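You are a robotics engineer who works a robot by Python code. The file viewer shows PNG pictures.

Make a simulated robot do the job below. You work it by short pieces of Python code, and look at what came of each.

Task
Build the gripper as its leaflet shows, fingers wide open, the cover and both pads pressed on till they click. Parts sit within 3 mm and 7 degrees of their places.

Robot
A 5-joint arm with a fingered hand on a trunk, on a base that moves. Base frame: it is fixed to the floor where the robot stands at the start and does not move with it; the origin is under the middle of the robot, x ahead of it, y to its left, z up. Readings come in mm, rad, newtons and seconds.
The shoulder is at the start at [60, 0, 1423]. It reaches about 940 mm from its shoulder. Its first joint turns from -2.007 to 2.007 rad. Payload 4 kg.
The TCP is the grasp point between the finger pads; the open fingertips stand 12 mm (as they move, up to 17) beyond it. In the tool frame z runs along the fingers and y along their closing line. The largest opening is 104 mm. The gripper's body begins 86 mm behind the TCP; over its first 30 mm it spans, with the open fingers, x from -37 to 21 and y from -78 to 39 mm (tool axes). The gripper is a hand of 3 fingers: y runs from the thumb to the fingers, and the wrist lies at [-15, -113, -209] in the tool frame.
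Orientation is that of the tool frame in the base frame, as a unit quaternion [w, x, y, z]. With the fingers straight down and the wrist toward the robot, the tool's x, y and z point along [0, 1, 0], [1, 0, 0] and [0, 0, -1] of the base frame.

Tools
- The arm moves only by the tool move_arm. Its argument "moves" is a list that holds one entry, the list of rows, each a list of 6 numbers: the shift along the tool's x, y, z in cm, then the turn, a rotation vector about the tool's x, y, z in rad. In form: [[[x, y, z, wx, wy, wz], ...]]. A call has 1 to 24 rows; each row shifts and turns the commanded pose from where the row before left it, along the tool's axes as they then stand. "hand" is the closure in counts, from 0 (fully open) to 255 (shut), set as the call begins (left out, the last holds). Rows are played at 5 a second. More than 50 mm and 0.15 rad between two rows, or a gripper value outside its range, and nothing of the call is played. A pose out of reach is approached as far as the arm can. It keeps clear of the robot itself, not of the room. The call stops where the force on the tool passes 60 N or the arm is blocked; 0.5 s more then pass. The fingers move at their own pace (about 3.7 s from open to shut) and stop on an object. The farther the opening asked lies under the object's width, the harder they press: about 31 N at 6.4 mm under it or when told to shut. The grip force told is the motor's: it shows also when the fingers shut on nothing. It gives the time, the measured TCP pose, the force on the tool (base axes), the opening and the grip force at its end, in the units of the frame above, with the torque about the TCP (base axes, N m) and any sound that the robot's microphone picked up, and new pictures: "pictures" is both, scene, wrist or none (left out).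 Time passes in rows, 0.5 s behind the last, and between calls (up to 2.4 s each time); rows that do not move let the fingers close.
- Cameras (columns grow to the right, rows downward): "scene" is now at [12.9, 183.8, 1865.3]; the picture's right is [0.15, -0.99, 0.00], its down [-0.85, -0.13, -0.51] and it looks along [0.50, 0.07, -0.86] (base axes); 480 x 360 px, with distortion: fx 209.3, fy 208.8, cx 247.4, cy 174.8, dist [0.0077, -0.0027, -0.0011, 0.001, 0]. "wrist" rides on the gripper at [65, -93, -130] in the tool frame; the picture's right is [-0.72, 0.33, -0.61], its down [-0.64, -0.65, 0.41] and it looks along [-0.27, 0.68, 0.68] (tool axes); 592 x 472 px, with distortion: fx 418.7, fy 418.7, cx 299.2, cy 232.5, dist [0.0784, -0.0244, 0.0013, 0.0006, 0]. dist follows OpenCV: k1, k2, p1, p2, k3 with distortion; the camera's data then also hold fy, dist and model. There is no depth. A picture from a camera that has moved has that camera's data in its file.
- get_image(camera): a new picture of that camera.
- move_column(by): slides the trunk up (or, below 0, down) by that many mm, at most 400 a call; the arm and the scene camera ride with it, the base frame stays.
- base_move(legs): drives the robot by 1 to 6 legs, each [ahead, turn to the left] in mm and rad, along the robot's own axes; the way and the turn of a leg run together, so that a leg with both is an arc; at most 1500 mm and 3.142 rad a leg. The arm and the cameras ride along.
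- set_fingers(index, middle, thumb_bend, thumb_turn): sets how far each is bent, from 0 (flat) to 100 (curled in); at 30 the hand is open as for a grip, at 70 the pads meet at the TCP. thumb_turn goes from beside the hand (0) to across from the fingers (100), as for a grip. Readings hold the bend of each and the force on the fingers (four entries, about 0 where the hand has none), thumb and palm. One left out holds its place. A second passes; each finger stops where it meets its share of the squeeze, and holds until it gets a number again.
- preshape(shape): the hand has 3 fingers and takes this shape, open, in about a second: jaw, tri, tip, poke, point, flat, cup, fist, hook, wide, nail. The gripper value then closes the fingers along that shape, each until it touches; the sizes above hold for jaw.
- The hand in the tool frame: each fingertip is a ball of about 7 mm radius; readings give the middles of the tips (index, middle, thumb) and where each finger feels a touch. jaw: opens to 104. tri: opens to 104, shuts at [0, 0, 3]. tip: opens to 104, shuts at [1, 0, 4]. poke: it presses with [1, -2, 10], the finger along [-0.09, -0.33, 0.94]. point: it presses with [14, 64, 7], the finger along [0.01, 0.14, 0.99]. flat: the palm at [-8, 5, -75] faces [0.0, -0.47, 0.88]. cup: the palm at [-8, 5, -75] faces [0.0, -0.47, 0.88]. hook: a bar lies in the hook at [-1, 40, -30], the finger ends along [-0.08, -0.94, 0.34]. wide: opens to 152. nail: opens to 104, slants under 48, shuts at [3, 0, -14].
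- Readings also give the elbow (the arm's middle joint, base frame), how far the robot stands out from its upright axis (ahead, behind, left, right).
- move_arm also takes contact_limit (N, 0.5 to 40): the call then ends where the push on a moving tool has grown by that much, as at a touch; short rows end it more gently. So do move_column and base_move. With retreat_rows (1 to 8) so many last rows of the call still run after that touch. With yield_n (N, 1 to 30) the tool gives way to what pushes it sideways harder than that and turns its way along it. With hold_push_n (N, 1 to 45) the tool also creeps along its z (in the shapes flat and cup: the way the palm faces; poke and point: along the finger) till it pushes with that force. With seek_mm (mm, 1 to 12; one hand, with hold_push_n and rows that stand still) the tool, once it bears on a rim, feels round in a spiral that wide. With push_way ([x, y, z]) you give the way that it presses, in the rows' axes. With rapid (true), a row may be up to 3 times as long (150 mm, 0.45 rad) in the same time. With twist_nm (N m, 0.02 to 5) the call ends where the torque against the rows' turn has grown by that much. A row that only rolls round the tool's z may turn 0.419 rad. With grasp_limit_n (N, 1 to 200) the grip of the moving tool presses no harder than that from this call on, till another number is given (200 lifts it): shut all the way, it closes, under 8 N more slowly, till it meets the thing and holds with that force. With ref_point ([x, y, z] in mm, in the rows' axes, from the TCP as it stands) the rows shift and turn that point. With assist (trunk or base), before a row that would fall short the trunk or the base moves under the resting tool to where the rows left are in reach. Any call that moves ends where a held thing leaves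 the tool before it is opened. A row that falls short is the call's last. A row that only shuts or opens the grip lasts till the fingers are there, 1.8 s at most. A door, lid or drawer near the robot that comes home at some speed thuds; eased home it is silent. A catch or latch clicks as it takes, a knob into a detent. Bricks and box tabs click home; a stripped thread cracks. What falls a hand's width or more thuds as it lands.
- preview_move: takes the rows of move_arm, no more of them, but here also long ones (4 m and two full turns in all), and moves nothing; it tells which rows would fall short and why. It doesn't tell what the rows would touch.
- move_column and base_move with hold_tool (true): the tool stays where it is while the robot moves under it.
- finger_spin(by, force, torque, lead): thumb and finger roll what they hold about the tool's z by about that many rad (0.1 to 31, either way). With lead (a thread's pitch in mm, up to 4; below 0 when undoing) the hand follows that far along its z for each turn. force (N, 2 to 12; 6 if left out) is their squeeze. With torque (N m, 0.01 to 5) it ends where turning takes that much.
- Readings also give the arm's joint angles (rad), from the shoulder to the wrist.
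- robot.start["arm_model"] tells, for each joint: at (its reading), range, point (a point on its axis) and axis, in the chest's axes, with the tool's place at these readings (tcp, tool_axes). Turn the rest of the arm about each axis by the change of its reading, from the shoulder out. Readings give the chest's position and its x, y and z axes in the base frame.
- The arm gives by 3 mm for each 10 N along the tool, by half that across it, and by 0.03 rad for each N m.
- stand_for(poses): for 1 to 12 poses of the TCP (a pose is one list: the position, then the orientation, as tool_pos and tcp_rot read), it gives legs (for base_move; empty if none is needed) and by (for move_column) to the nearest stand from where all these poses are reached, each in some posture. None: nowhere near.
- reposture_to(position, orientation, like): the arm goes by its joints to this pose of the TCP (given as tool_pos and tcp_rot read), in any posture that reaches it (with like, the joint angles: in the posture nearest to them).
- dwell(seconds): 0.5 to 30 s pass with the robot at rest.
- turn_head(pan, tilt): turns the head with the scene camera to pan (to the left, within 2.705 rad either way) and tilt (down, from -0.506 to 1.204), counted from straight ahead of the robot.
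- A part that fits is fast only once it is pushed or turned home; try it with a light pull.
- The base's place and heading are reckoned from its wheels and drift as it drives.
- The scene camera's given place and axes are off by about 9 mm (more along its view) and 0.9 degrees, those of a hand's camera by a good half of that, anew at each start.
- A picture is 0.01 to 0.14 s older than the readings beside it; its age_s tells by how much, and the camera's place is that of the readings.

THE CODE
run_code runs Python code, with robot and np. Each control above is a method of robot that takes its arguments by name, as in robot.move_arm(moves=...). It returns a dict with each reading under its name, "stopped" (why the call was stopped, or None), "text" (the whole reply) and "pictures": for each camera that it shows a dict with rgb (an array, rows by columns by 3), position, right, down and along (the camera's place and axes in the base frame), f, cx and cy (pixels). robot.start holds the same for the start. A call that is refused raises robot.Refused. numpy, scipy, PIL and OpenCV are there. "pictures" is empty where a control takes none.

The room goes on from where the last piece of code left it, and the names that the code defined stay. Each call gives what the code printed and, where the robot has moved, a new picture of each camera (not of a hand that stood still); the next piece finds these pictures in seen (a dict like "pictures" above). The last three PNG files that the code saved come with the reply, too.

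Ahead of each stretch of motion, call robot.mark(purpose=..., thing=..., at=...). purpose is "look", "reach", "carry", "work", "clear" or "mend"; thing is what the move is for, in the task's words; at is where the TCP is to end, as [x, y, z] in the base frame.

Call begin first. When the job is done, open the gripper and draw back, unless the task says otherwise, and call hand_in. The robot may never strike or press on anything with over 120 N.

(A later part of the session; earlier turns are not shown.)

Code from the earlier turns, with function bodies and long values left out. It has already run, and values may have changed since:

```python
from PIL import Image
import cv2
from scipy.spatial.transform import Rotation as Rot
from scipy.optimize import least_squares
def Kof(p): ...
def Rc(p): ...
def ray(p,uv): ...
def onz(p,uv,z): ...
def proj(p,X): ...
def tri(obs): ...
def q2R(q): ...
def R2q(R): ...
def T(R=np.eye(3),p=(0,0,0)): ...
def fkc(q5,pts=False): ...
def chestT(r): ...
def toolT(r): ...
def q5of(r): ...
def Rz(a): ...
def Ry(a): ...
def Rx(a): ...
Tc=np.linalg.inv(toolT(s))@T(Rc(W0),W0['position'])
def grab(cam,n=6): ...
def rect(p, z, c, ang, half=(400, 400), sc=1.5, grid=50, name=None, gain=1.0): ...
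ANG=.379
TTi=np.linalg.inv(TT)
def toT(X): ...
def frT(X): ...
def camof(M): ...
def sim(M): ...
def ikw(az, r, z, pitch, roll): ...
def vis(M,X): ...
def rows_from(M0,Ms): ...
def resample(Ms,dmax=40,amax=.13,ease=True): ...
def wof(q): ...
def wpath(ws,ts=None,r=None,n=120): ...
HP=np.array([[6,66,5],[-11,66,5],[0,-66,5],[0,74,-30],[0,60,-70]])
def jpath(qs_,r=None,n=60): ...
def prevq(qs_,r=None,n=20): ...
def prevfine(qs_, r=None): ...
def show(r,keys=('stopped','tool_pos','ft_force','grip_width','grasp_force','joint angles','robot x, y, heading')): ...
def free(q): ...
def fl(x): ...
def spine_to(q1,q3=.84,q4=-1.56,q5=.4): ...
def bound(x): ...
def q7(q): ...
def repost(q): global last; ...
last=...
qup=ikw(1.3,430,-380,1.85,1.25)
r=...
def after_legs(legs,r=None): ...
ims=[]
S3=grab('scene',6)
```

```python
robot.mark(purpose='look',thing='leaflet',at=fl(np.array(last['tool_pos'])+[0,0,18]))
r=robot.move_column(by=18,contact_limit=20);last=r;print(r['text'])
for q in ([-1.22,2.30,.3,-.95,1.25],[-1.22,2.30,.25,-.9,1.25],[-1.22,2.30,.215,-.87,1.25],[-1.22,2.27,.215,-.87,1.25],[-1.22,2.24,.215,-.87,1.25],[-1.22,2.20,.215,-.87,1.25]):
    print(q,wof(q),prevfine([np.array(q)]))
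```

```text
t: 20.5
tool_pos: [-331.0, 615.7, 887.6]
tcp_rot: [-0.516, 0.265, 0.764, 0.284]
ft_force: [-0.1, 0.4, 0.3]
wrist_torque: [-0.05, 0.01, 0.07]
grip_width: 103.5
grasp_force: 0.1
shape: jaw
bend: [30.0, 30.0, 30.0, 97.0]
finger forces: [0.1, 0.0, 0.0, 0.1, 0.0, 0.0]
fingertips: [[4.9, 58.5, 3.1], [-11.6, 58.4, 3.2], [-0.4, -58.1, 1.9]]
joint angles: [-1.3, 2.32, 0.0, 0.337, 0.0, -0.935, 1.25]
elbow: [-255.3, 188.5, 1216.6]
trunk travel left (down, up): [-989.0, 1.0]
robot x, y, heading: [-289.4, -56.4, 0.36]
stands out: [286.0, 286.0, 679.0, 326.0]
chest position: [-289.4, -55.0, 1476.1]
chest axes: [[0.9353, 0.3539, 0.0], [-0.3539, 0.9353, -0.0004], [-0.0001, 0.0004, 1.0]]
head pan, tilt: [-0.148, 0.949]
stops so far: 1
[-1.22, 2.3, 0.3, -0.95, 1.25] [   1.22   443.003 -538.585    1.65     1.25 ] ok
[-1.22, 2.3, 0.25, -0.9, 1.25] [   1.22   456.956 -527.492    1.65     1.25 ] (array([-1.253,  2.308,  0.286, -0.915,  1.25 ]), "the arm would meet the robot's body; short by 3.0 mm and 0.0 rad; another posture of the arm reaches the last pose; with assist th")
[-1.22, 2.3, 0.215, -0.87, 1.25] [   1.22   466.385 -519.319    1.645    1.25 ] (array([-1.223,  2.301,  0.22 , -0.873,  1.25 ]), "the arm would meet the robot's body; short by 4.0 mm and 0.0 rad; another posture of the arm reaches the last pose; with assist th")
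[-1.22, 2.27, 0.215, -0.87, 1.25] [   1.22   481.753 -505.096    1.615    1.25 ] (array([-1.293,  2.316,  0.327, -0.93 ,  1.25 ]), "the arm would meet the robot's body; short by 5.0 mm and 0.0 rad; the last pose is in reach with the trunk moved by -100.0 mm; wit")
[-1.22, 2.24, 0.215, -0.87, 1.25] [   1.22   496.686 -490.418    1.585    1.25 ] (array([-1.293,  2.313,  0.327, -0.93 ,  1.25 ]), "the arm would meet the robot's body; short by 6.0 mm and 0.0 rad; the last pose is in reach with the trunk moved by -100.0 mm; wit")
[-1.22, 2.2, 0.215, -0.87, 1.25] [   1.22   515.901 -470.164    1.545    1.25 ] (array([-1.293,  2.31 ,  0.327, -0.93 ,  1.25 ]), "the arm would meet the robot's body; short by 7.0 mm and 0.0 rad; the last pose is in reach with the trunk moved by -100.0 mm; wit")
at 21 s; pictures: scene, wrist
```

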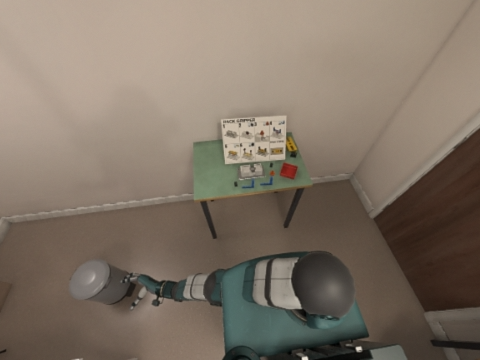

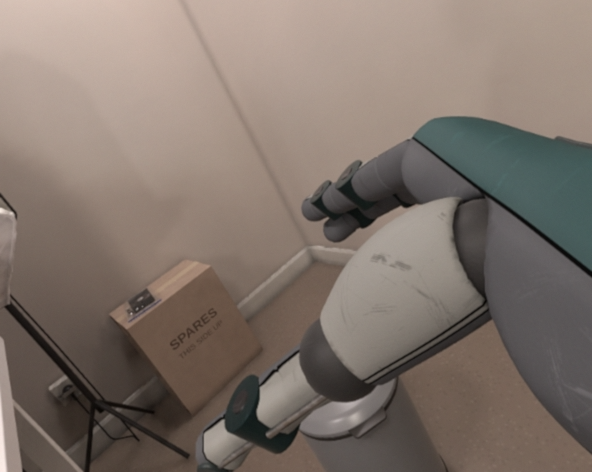

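```python
legs=[[-70,-1.33]]
M=after_legs(legs)@toolT(last);print(toT(HP@M[:3,:3].T+M[:3,3]))
robot.mark(purpose='look',thing='leaflet',at=fl(M[:3,3]))
r=robot.base_move(legs=legs);last=r;show(r)
r=robot.turn_head(pan=1.2,tilt=0.95);last=r;show(r)
V={}
def snap(name,n=6,scene=True):
    V[name]=dict(w=grab('wrist',n),s=grab('scene',n) if scene else None,r=last)
    import pickle;pickle.dump({k:(v if k!='r' else {a:b for a,b in v.items() if a!='pictures'}) for k,v in V[name].items()},open('v_%s.pkl'%name,'wb'))
    return V[name]
def zoom(p,box=None,f=3,name='a.png',gain=1.0,pts=None,polys=None,tick=20):
    img=p['rgb'];box=box or (0,0,img.shape[1],img.shape[0]);x0,y0,x1,y1=[int(v) for v in box]
    x0=max(x0,0);y0=max(y0,0)
    o=cv2.resize(img[y0:y1,x0:x1],None,fx=f,fy=f,interpolation=cv2.INTER_CUBIC)
    if gain!=1:o=(255*(o/255.)**(1/gain)).astype(np.uint8)
    cv=lambda u:(((np.array(u,float)-[x0,y0]+.5)*f-.5)*16).round().astype(np.int32)
    for x in range((x0//tick+1)*tick,x1,tick):
        X=int((x-x0+.5)*f);cv2.line(o,(X,0),(X,8),(255,255,0),1);cv2.putText(o,str(x),(X-12,20),0,.4,(255,255,0),1)
    for y in range((y0//tick+1)*tick,y1,tick):
        Y=int((y-y0+.5)*f);cv2.line(o,(0,Y),(8,Y),(255,255,0),1);cv2.putText(o,str(y),(10,Y+4),0,.4,(255,255,0),1)
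    if pts is not None:
        for u in pts: cv2.circle(o,tuple(int(v) for v in cv(u)),48,(255,0,255),1,cv2.LINE_AA,4)
    for P in (polys or []): cv2.polylines(o,[cv(np.clip(P,-3000,3000))],False,(0,255,255),1,cv2.LINE_AA,4)
    if name: Image.fromarray(o).save(name)
    return o
v=snap('v1');zoom(v['w'],f=2.6);
```

```text
[[-254.456   -3.084  902.278]
 [-257.105   -8.338  886.329]
 [-334.03    98.946  875.484]
 [-278.202  -29.922  908.668]
 [-318.059  -40.262  918.693]]
{'stopped': None, 'tool_pos': [283.0, 186.4, 889.2], 'ft_force': [-0.5, 0.7, 0.3], 'grip_width': 103.5, 'grasp_force': 0.1, 'joint angles': [-1.3, 2.342, 0.0, 0.295, 0.0, -0.915, 1.25], 'robot x, y, heading': [-351.2, -35.0, -0.935]} T [-298.117   68.465  889.2  ]
{'stopped': None, 'tool_pos': [283.0, 186.1, 889.0], 'ft_force': [-0.8, -0.3, 0.6], 'grip_width': 103.5, 'grasp_force': 0.0, 'joint angles': [-1.3, 2.342, 0.0, 0.295, 0.0, -0.915, 1.25], 'robot x, y, heading': [-351.2, -35.0, -0.935]} T [-298.228   68.186  889.   ]
at 26 s; pictures: scene, wrist, a.png
```

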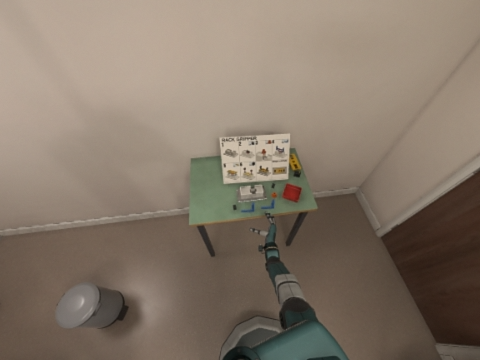

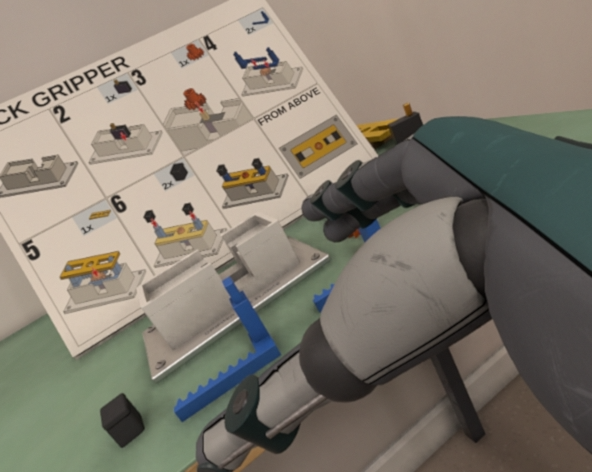

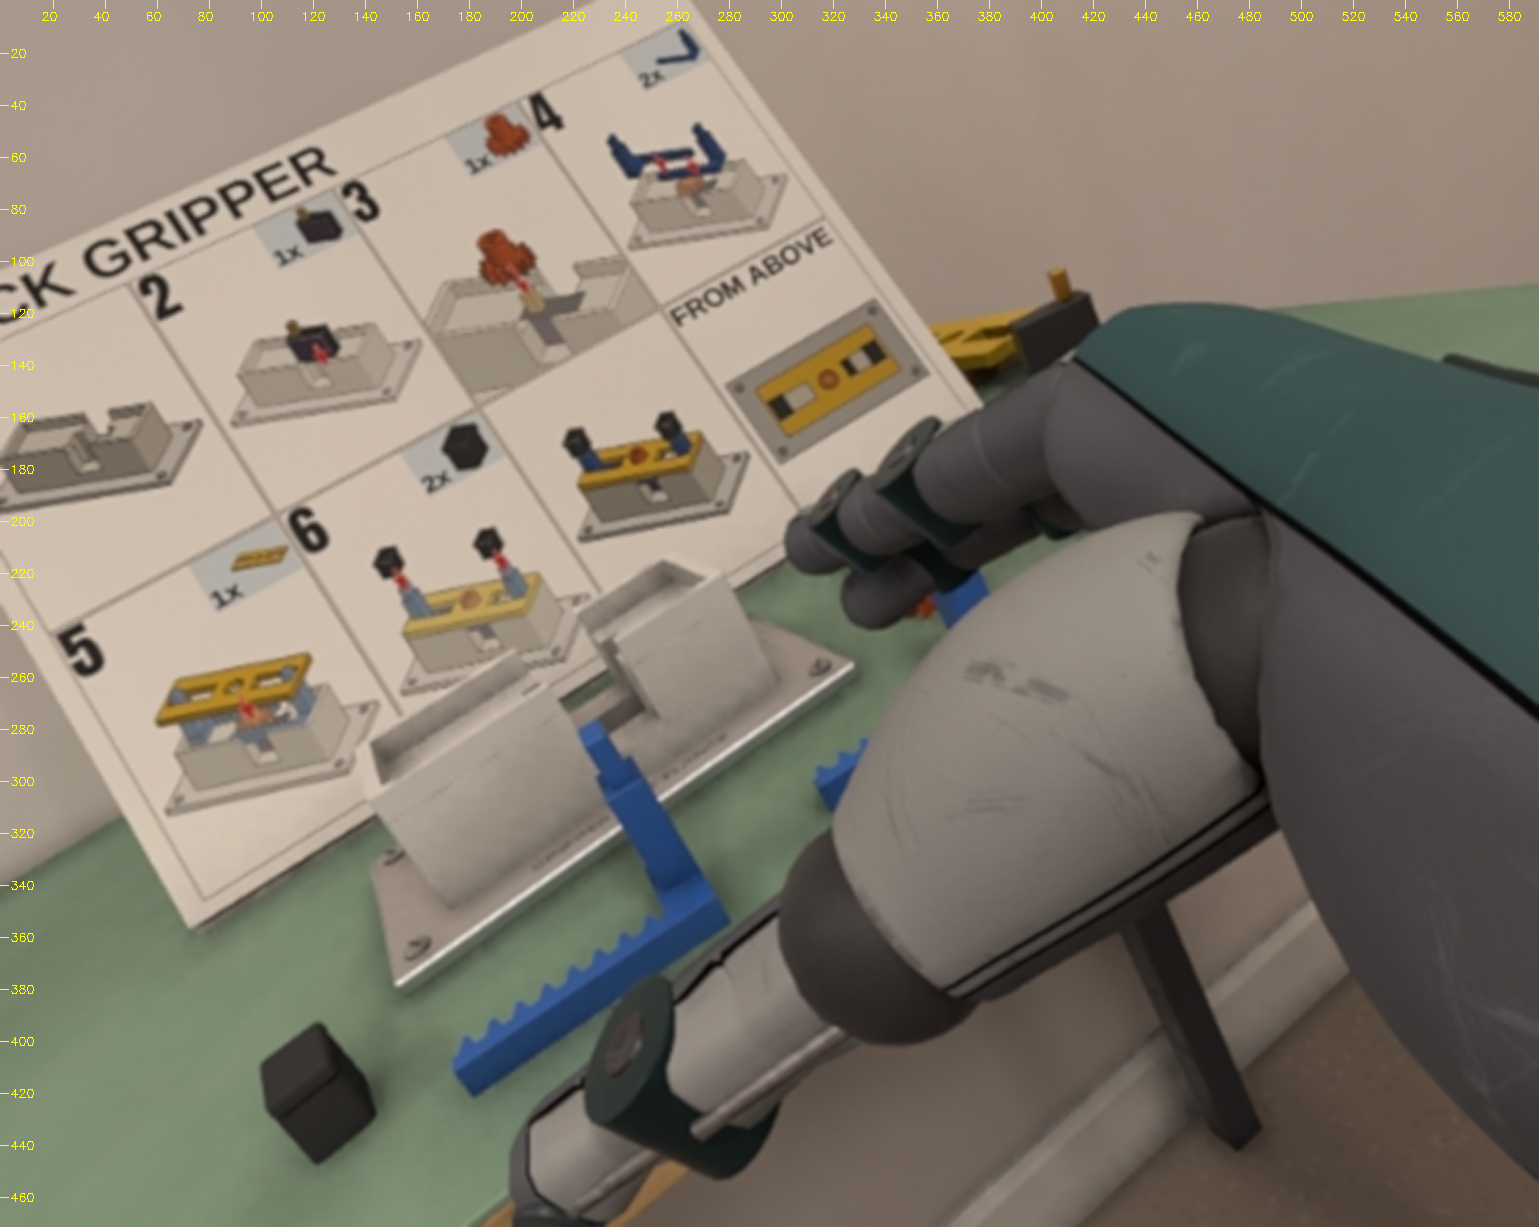

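```python
W1=grab('wrist',16);V['v1']['w']=W1
def sharp(img,s=1.0,a=1.2):
    f=img.astype(np.float32);return np.clip(f+a*(f-cv2.GaussianBlur(f,(0,0),s)),0,255).astype(np.uint8)
src=np.float32([(50,109),(128,72),(200,38),(266,8),(317,83),(254,117),(184,157),(106,198),(20,243),(78,346)])
dst=np.float32([(1,0),(2,0),(3,0),(4,0),(4,1),(3,1),(2,1),(1,1),(0,1),(0,2)])*[100,126]
H,_=cv2.findHomography(src,dst)
def panel(img,H,x0,y0,w,h,f):
    A=np.array([[f,0,-x0*f],[0,f,-y0*f],[0,0,1.]]);o=cv2.warpPerspective(sharp(img),A@H,(int(w*f),int(h*f)),flags=cv2.INTER_LANCZOS4);return (255*(o/255.)**.8).astype(np.uint8)
Image.fromarray(panel(W1['rgb'],H,0,0,200,252,6)).save('a.png')
Image.fromarray(panel(W1['rgb'],H,200,0,200,252,6)).save('b.png')
zoom(W1,(340,90,440,170),12,'c.png',1.5);
```

```text
at 26 s; pictures: a.png, b.png, c.png
```

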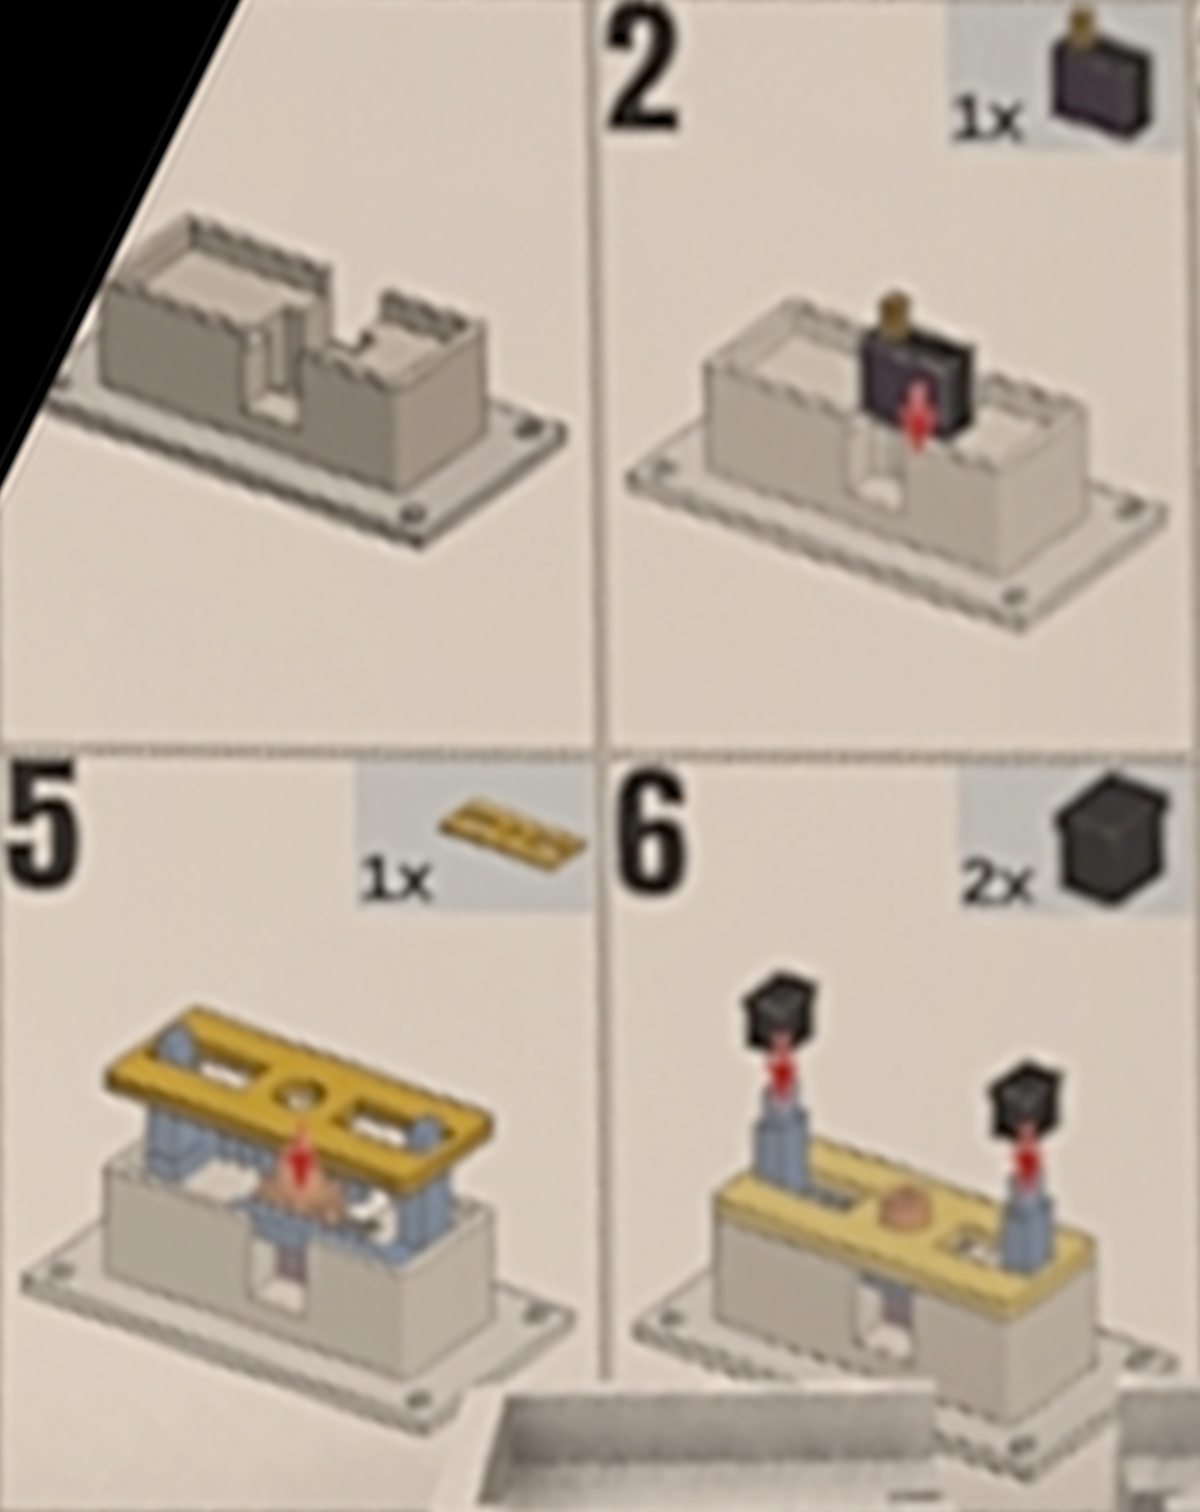

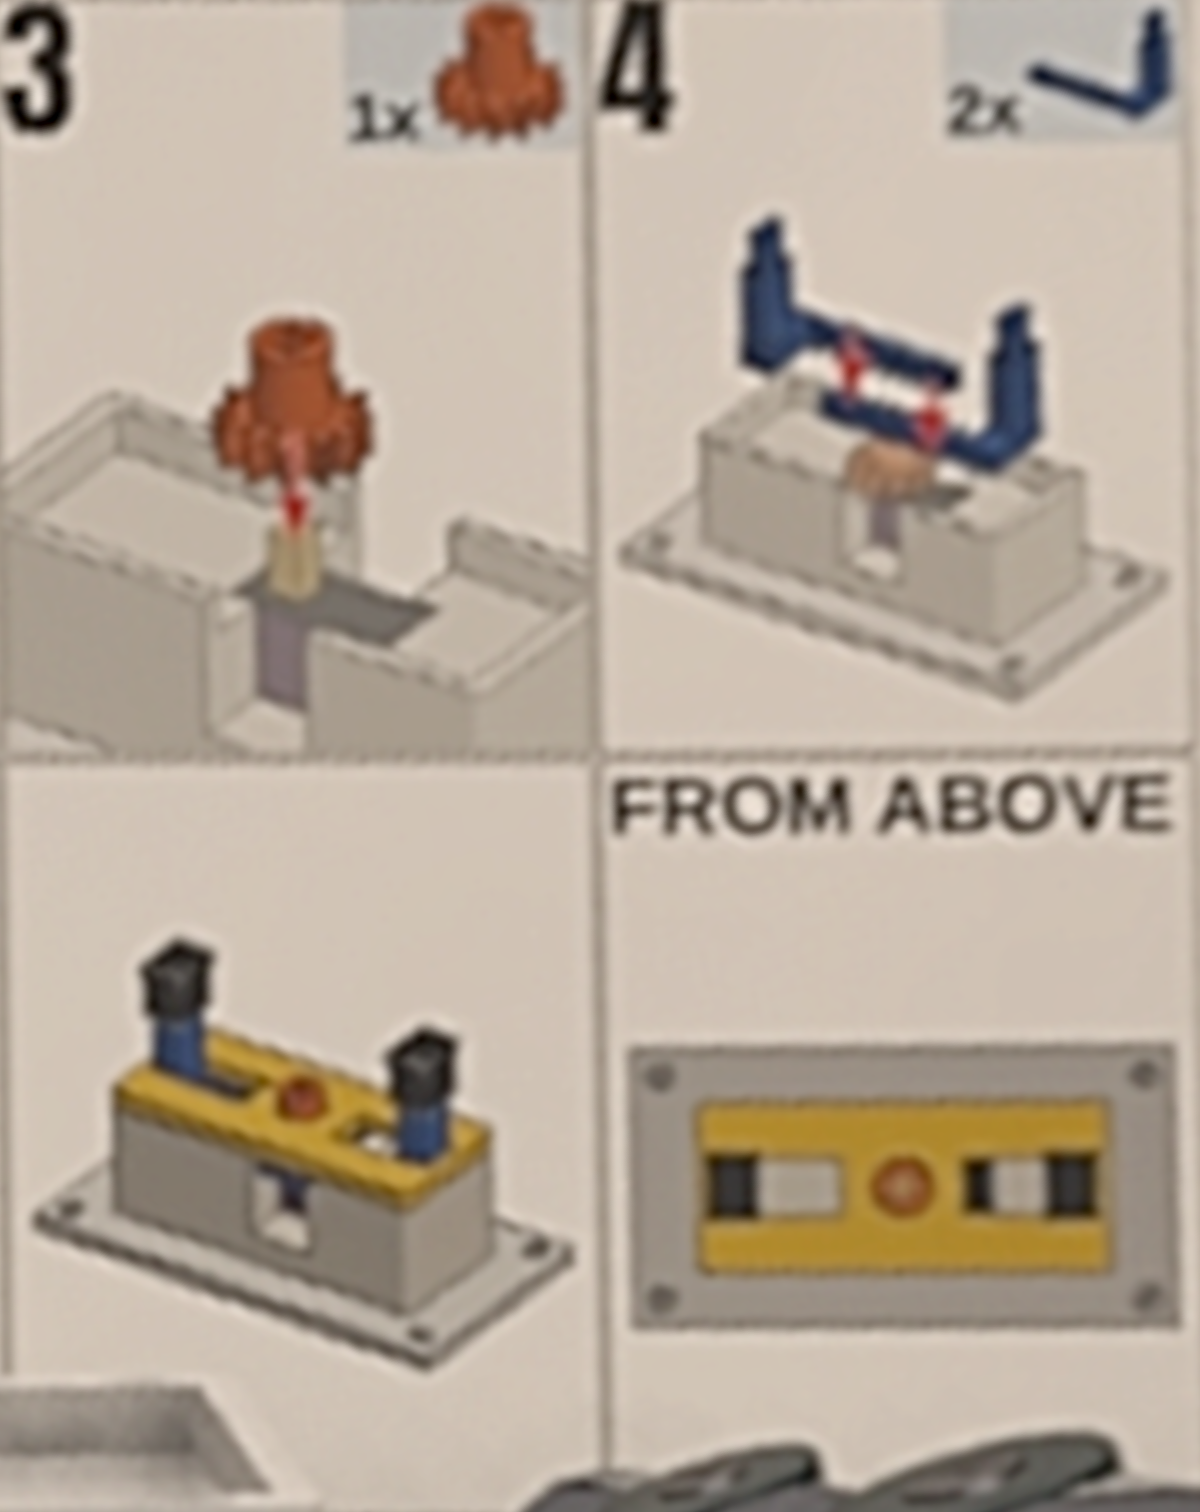

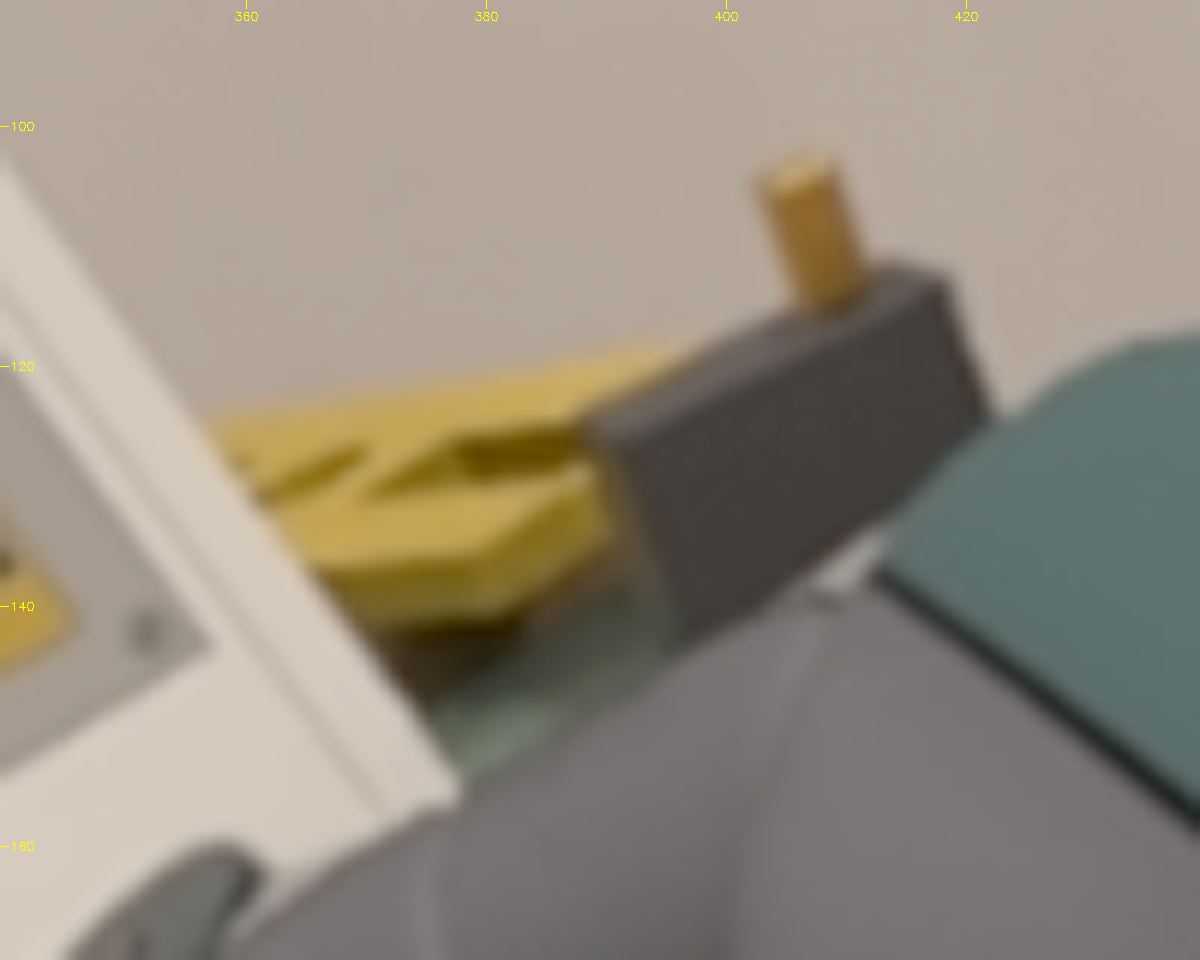

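```python
zoom(W1,(130,200,340,390),7,'a.png',1.1,tick=10)
zoom(W1,(90,265,290,455),7,'b.png',1.5,tick=10)
rect(V['v1']['s'],803,frT([0,0,0]),ANG,(300,480),1.5,name='c.png');
```

```text
at 26 s; pictures: a.png, b.png, c.png
```

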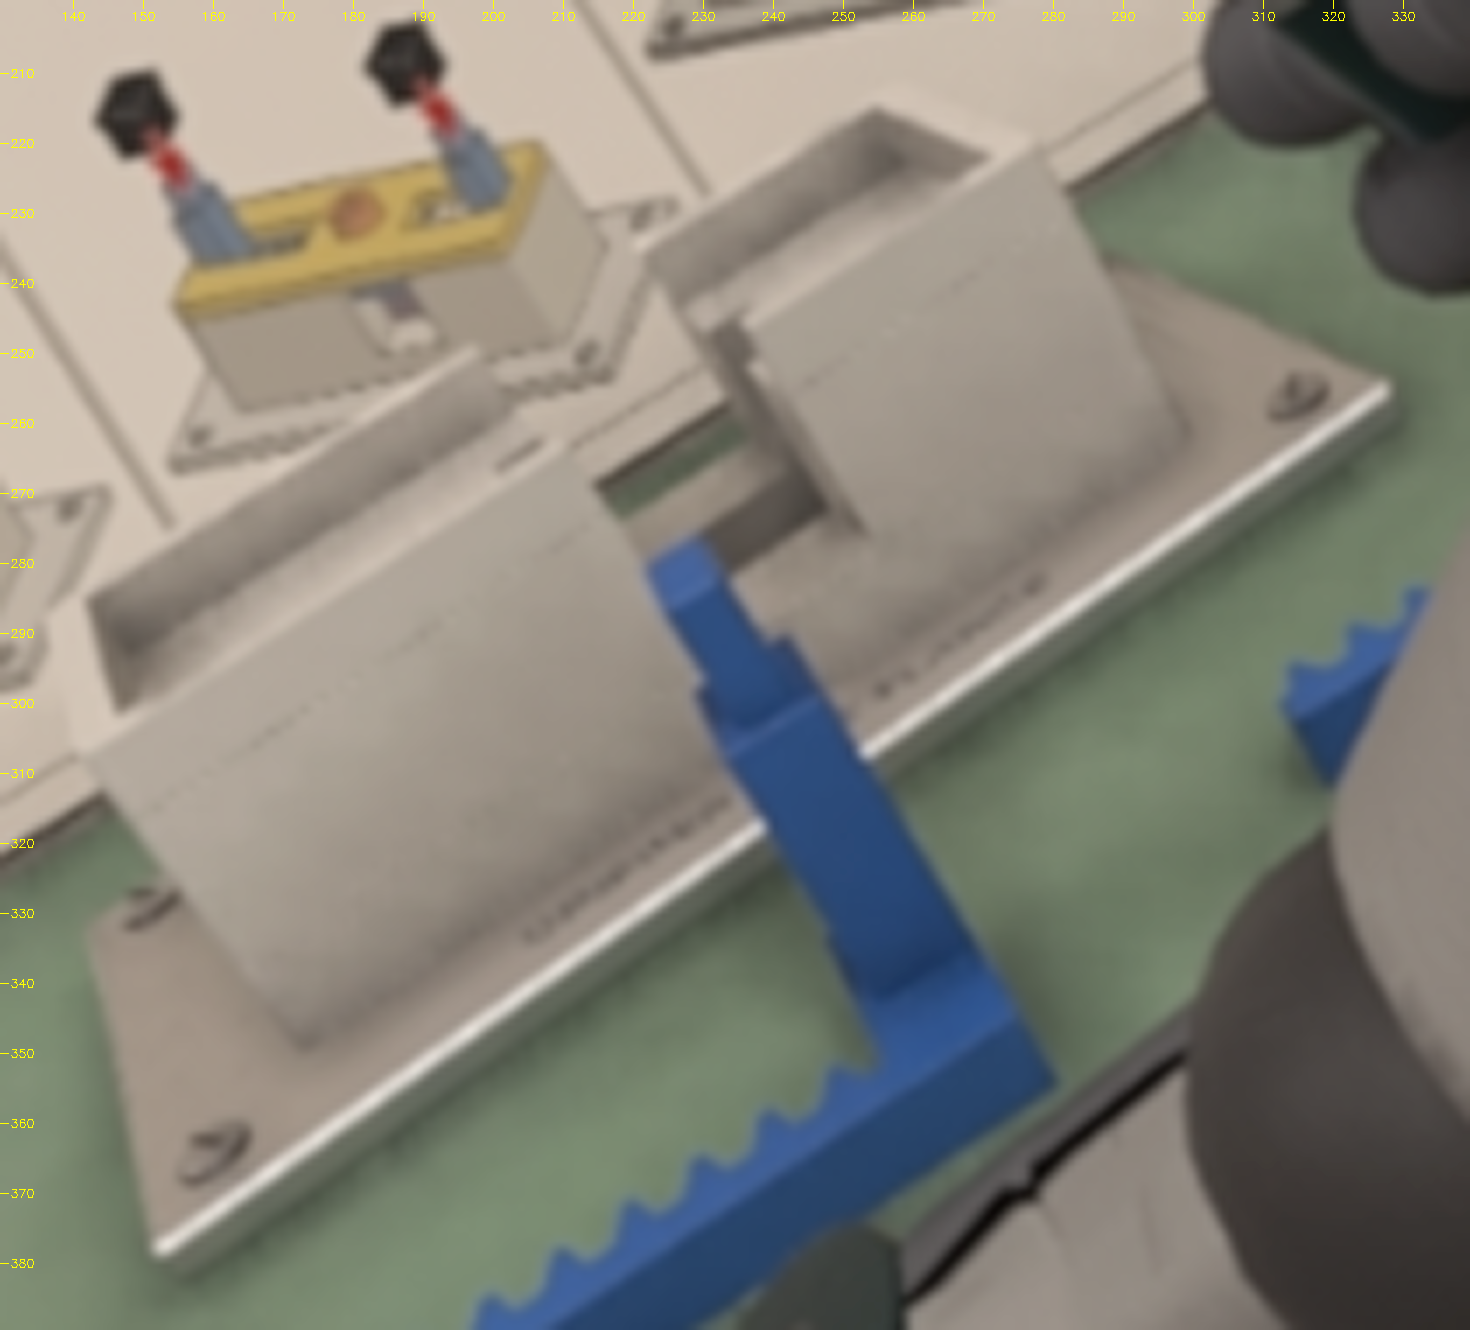

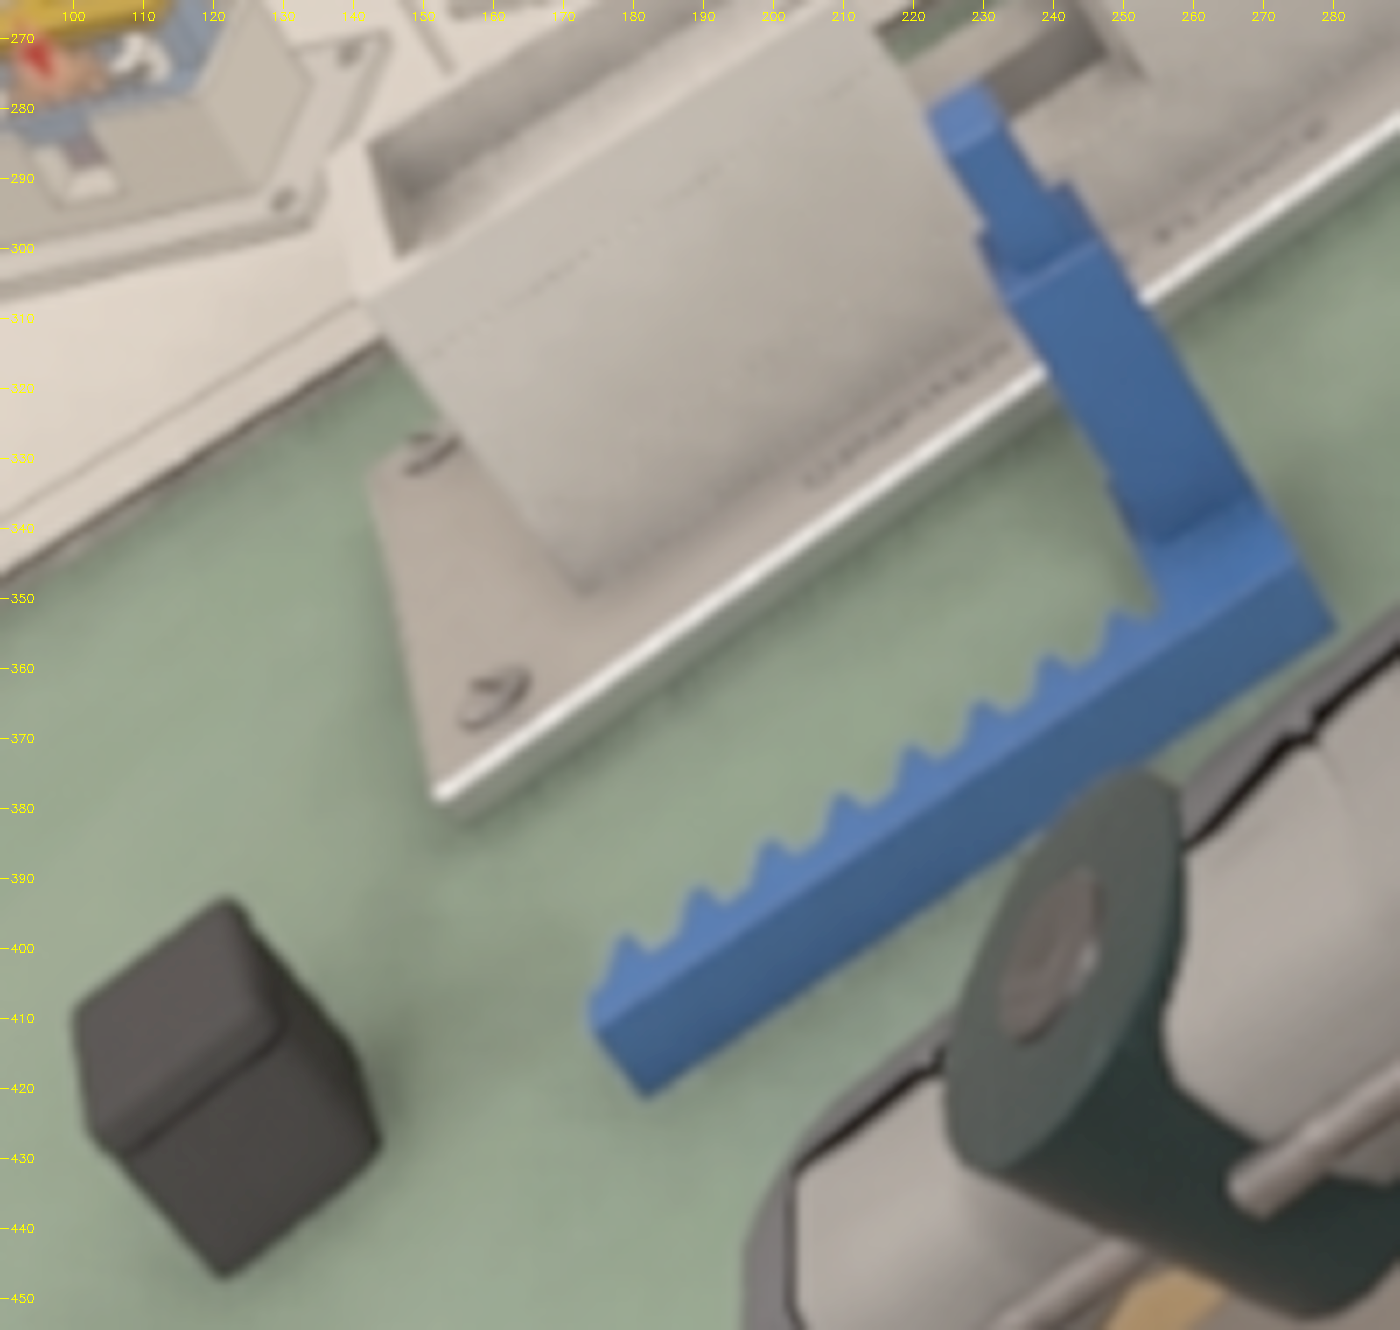

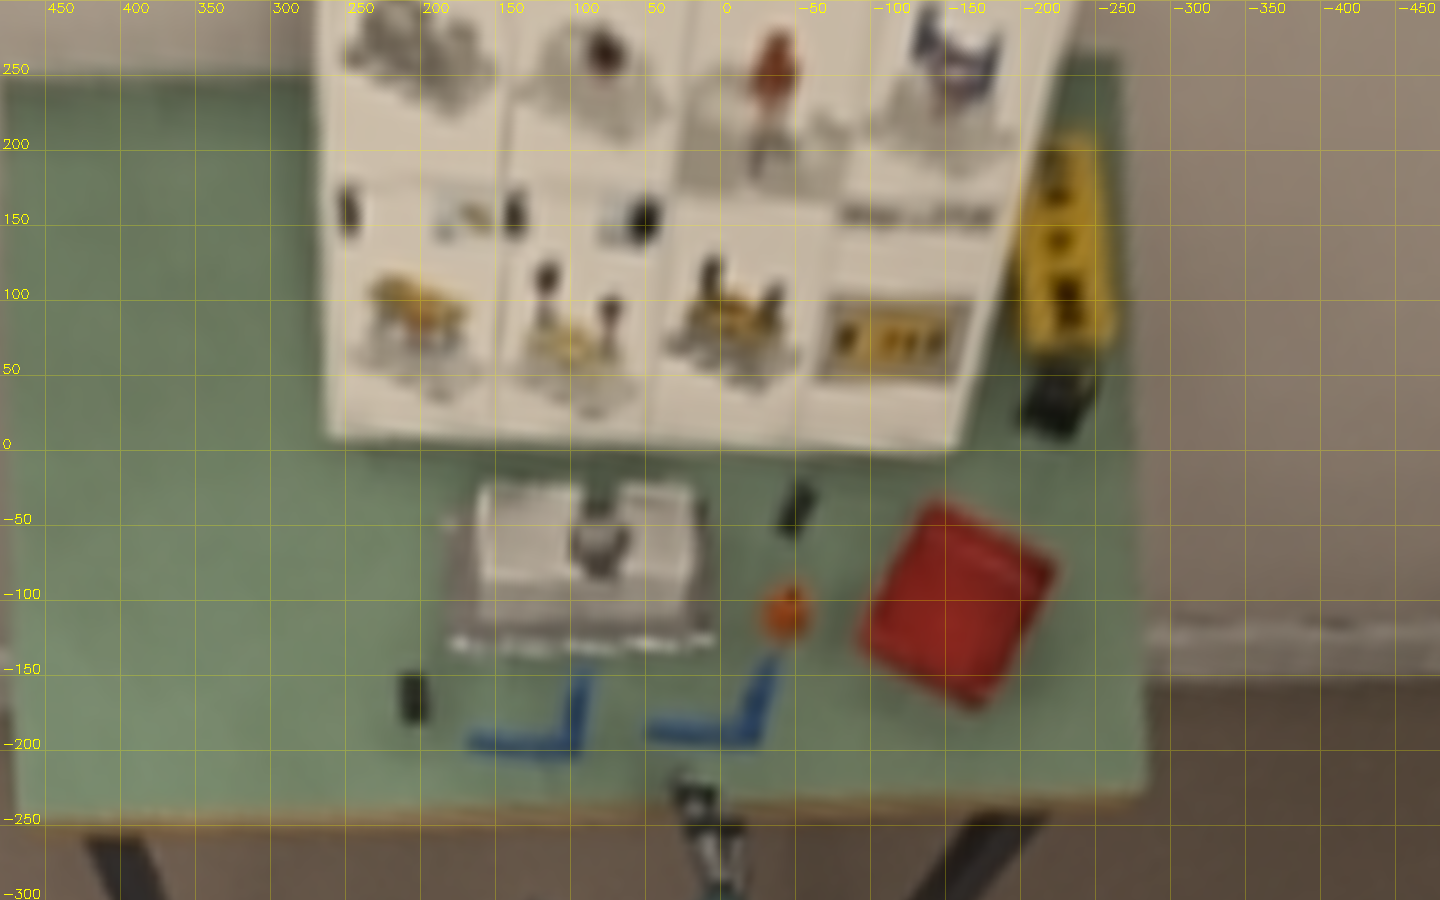

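```python
ZT=803
def hgt(p,uvb,uvt,zb):
    B=onz(p,uvb,zb);o,d=ray(p,uvt);t=((B-o)[:2]@d[:2])/(d[:2]@d[:2]);X=o+t*d;return X[2]-ZT,(X-B)[:2]
print('cam',toT(W1['position']))
print('plate h',hgt(W1,(155,382),(151.5,378),ZT))
for n,uv in dict(FL=(151.5,378),FR=(328,254.5),BL=(141.5,333)).items(): print('plate',n,toT(onz(W1,uv,ZT+5)))
for n,uv in dict(FL=(173,350),FR=(300,261.5)).items(): print('body',n,toT(onz(W1,uv,ZT+5)))
print(hgt(W1,(173,350),(140.5,308.3),ZT+5),hgt(W1,(300,261.5),(277.3,220),ZT+5))
print('floor',hgt(W1,(173,350),(148,317),ZT+5))
for n,uv in dict(FL=(140.5,308.3),FR=(277.3,220),BR=(257,211.5),BL=(135,286),iBL=(141.7,285.3),iBR=(254.7,215),iFL=(146.5,301.7),iFR=(271,222),nFL=(211,263.3),nFR=(237,246.5),nBL=(198,250),nBR=(221.5,236)).items(): print('top',n,toT(onz(W1,uv,ZT+55)))
print('notch bottom',hgt(W1,(237,246.5),(253.5,276),ZT+55))
print('rack',toT(onz(W1,(182,422),ZT)),toT(onz(W1,(280.7,354.3),ZT)),hgt(W1,(182,422),(174.5,412.3),ZT))
for uv in [(178.5,398),(189,391.3),(199.5,384.5),(209.7,378),(219.7,371),(229.7,364.6),(239.5,358),(249,351.7),(255,342.5),(269.5,334.5),(255.5,352)]: print(toT(onz(W1,uv,ZT+10)))
print('finger',hgt(W1,(269.5,334.5),(247,298.5),ZT+10),toT(onz(W1,(226,286.5),ZT+70)),toT(onz(W1,(232.5,282),ZT+70)),toT(onz(W1,(221.5,280.5),ZT+70)))
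print('pad',toT(onz(W1,(121.3,447.7),ZT)),toT(onz(W1,(144,428.5),ZT)),hgt(W1,(144,428.5),(129,410.5),ZT),toT(onz(W1,(122.5,392.5),ZT+22)),toT(onz(W1,(99.5,409.5),ZT+22)))
print('motor',toT(onz(W1,(396,144),ZT)),toT(onz(W1,(390,126.5),ZT+30)),toT(onz(W1,(418.5,113),ZT+30)),'leaf',toT(onz(W1,(378,155),ZT)),toT(onz(W1,(73,358),ZT)))
print(tri([(W1,(155,382)),(V['v1']['s'],proj(V['v1']['s'],frT([-133,185,803]))[0])]))
print(last['pictures'].keys(), W1['position'],(toolT(last)@Tc)[:3,3])
```

```text
cam [-445.939   86.756  975.5  ]
plate h (np.float64(4.815812031596124), array([-0.128,  0.18 ]))
plate FL [-109.285  168.708  808.   ]
plate FR [-102.313  -13.912  808.   ]
plate BL [-11.653 174.25  808.   ]
body FL [-87.747 147.083 808.   ]
body FR [-80.705   8.322 808.   ]
(np.float64(53.44546827746308), array([-0.558,  0.913])) (np.float64(53.3508635847536), array([-0.044,  0.261]))
floor (np.float64(43.34969401555645), array([-0.228,  0.374]))
top FL [-92.602 147.336 858.   ]
top FR [-85.706   9.662 858.   ]
top BR [-24.876  11.503 858.   ]
top BL [-26.07  150.837 858.   ]
top iBL [-36.1  144.23 858.  ]
top iBR [-31.73   16.617 858.   ]
top iFL [-86.168 141.688 858.   ]
top iFR [-80.799  14.78  858.   ]
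top nFL [-90.349  80.779 858.   ]
top nFR [-89.003  54.017 858.   ]
top nBL [-33.001  83.507 858.   ]
top nBR [-34.021  56.867 858.   ]
notch bottom (np.float64(22.45441828226319), array([-0.236,  0.792]))
rack [-179.603  153.238  803.   ] [-183.734   74.993  803.   ] (np.float64(9.474834503757052), array([-0.007,  0.009]))
[-168.399  148.639  813.   ]
[-169.235  140.627  813.   ]
[-169.961  132.503  813.   ]
[-170.783  124.541  813.   ]
[-170.889  116.49   813.   ]
[-171.66   108.486  813.   ]
[-172.044  100.454  813.   ]
[-172.523   92.601  813.   ]
[-166.78   85.62  813.  ]
[-169.363   73.8    813.   ]
[-177.989   88.86   813.   ]
finger (np.float64(44.4543765184053), array([-0.088,  0.253])) [-191.798   82.321  873.   ] [-191.381   77.396  873.   ] [-178.475   82.477  873.   ]
pad [-161.048  196.873  803.   ] [-157.952  180.063  803.   ] (np.float64(18.40810946725844), array([-0.028,  0.034])) [-136.343  182.932  825.   ] [-138.202  200.275  825.   ]
motor [  89.949 -239.799  803.   ] [  80.359 -235.08   833.   ] [  62.194 -272.864  833.   ] leaf [  90.992 -206.711  803.   ] [ 50.387 256.375 803.   ]
(array([397.447, 345.936, 811.391]), [17.4, 1.9])
dict_keys(['scene']) [138.9 148.7 975.5] [138.129 148.079 975.439]
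at 26 s; pictures: none, as the robot has not moved
```

```python
KW=Kof(W1);DW=np.array(W1['dist'])
def pj(C,X):
    X=np.atleast_2d(np.array(X,float));Y=(X-C[:3,3])@C[:3,:3];x=Y[:,0]/Y[:,2];y=Y[:,1]/Y[:,2];k=DW;r2=x*x+y*y;g=1+k[0]*r2+k[1]*r2*r2
    return np.c_[(x*g+2*k[2]*x*y+k[3]*(r2+2*x*x))*KW[0,0]+KW[0,2],(y*g+k[2]*(r2+2*y*y)+2*k[3]*x*y)*KW[1,1]+KW[1,2]]
def camT(p):
    u,_,vt=np.linalg.svd(Rc(p));return T(u@vt,p['position'])
def se3(v): return T(Rot.from_rotvec(v[3:6]).as_matrix(),v[:3])
def hp(d):
    Pw,Pl,ph,Bw,Bl,Hh,tw,te,Hf,n0,n1,Hn=d
    return [((-Pw,Pl,ph),(151.3,378)),((-Pw,-Pl,ph),(328.3,254.3)),((Pw,Pl,ph),(141.3,332.7)),((-Pw,Pl,0),(154.7,382.3)),
    ((-Bw,Bl,ph),(173,350)),((-Bw,-Bl,ph),(300,261.5)),((-Bw,Bl,Hh),(140.7,308.3)),((-Bw,-Bl,Hh),(277.3,220)),
    ((Bw-tw,Bl-te,Hh),(141.7,285.3)),((Bw-tw,-Bl+te,Hh),(254.7,214.8)),((-Bw+tw,Bl-te,Hh),(146.5,301.7)),((-Bw+tw,-Bl+te,Hh),(271,222)),
    ((Bw-tw,-Bl+te,Hf),(258.5,222.8)),((Bw-tw,Bl-te,Hf),(147.7,293)),
    ((-Bw,n0,Hh),(211,263.3)),((-Bw,n1,Hh),(237,246.5)),((Bw-tw,n0,Hh),(198,250)),((Bw-tw,n1,Hh),(221.3,236)),((-Bw,n1,Hn),(253.5,276))]
C1=TTi@camT(W1);C1[:3,3]-=[-60,78,ZT]
def f(x):
    C=C1.copy();C[:3,:3]=Rot.from_rotvec(x[:3]).as_matrix()@C[:3,:3];C[:2,3]+=x[3:5]
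    P=hp(x[5:]);return (pj(C,[a for a,b in P])-np.array([b for a,b in P])).ravel()
o=least_squares(f,np.r_[0,0,0,0,0,48,90,5,30,69,53,3,6,43,3,-23,22]);print(o.x,np.sqrt(np.mean(o.fun**2)));print(np.sqrt(np.diag(np.linalg.inv(o.jac.T@o.jac)))*.3)
print(C1[:3,:3].T@o.x[:3])
zoom(W1,(290,180,370,250),12,'a.png',1.6,tick=10);print(last['fingertips'])
```

```text
[ -0.002   0.022  -0.048  18.084  16.476  45.375  88.068   4.642  26.905  66.429  51.576   4.309   5.439  42.465   2.816 -22.78   19.49 ] 0.3005192263403116
[0.001 0.006 0.002 5.606 1.141 1.121 1.032 0.343 0.82  0.808 0.621 0.537 0.176 0.608 0.203 0.339 0.508]
[0.004 0.052 0.01 ]
[[4.9, 58.5, 3.1], [-11.6, 58.4, 3.2], [-0.4, -58.1, 1.9]]
at 26 s; pictures: a.png
```

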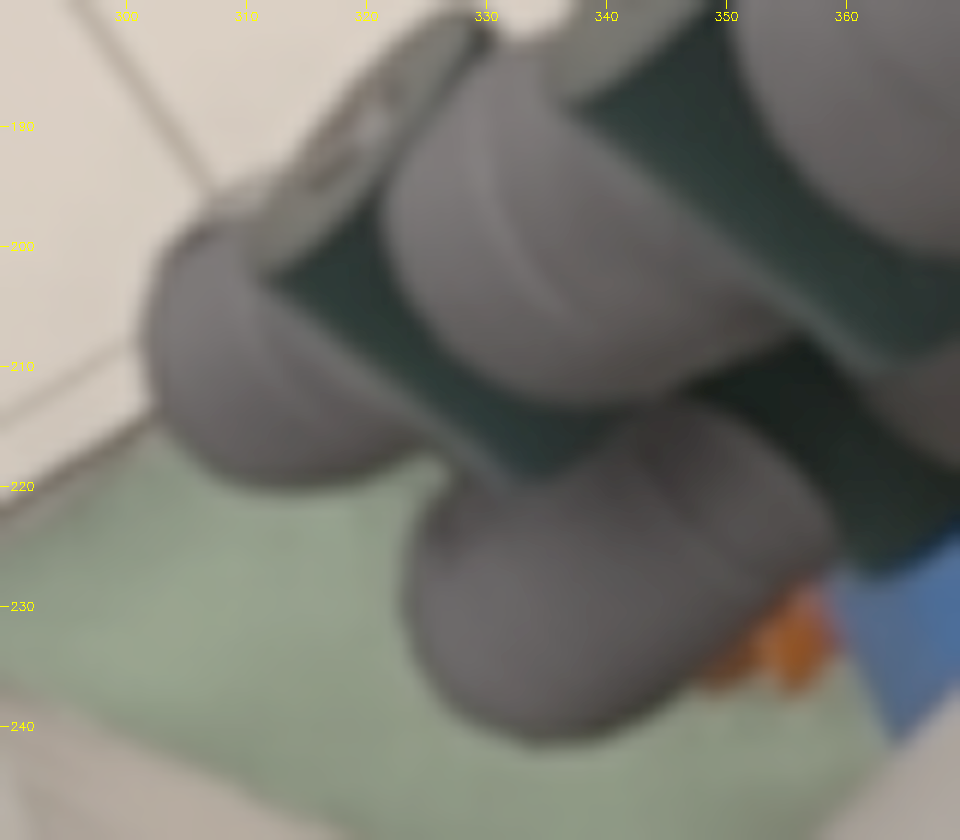

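```python
def go(Ms,dmax=30,amax=.1,hand=None,ease=True,force=False,quiet=False,M0=None,**kw):
    global last
    rows=rows_from(Ms[0] if M0 is None else M0,resample(Ms,dmax,amax,ease))
    t=robot.preview_move(moves=[rows])['text'].split('\n')[0]
    if 'every row' not in t:
        print('PREVIEW',len(rows),t[:200])
        if not force: return None
    if hand is not None: kw['hand']=hand
    r=robot.move_arm(moves=[rows],pictures='none',**kw);last=r
    if not quiet: rep(r)
    return r
def rep(r):
    ex=[l for l in r['text'].split('\n') if l.split(':')[0] not in ('t','tool_pos','tcp_rot','ft_force','wrist_torque','grip_width','grasp_force','shape','bend','finger forces','fingertips','joint angles','elbow','trunk travel left (down, up)','robot x, y, heading','stands out','chest position','chest axes','head pan, tilt','stops so far',"joints allow a turn about the tool's z of")]
    print('t',r['t'],'tcp',r['tool_pos'],'q',q5of(r),'col',r['chest position'][2],'F',r['ft_force'],'w',r['grip_width'],r['grasp_force'],ex)
def fing(**kw):
    global last
    last=robot.set_fingers(**kw);print(last['bend'],last['fingertips'],last['finger forces']);rep(last)
Ms=jpath([np.array([-1.22,2.315,.26,1.62-2.575,1.36])])
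robot.mark(purpose='reach',thing='motor',at=fl(Ms[-1][:3,3]))
go(Ms,15,.05);print(Ms[-1][:3,3])
last=robot.preshape(shape='tip');print(last['bend'],last['fingertips'])
v=snap('v2');zoom(v['w'],f=2.2);
```

```text
PREVIEW 7 would fall short: row 6, 7 (row 6: the arm would meet the robot's body; short by 11.0 mm and 0.017 rad; the last pose is in reach with the trunk moved by -100.0 mm; with assist the robot looks for a p
[327.778 144.49  935.767]
[31.0, 92.0, 30.0, 97.0] [[1.3, 57.5, 2.8], [-9.9, -4.7, -44.9], [-0.4, -58.1, 1.9]]
at 27 s; pictures: scene, wrist, a.png
```

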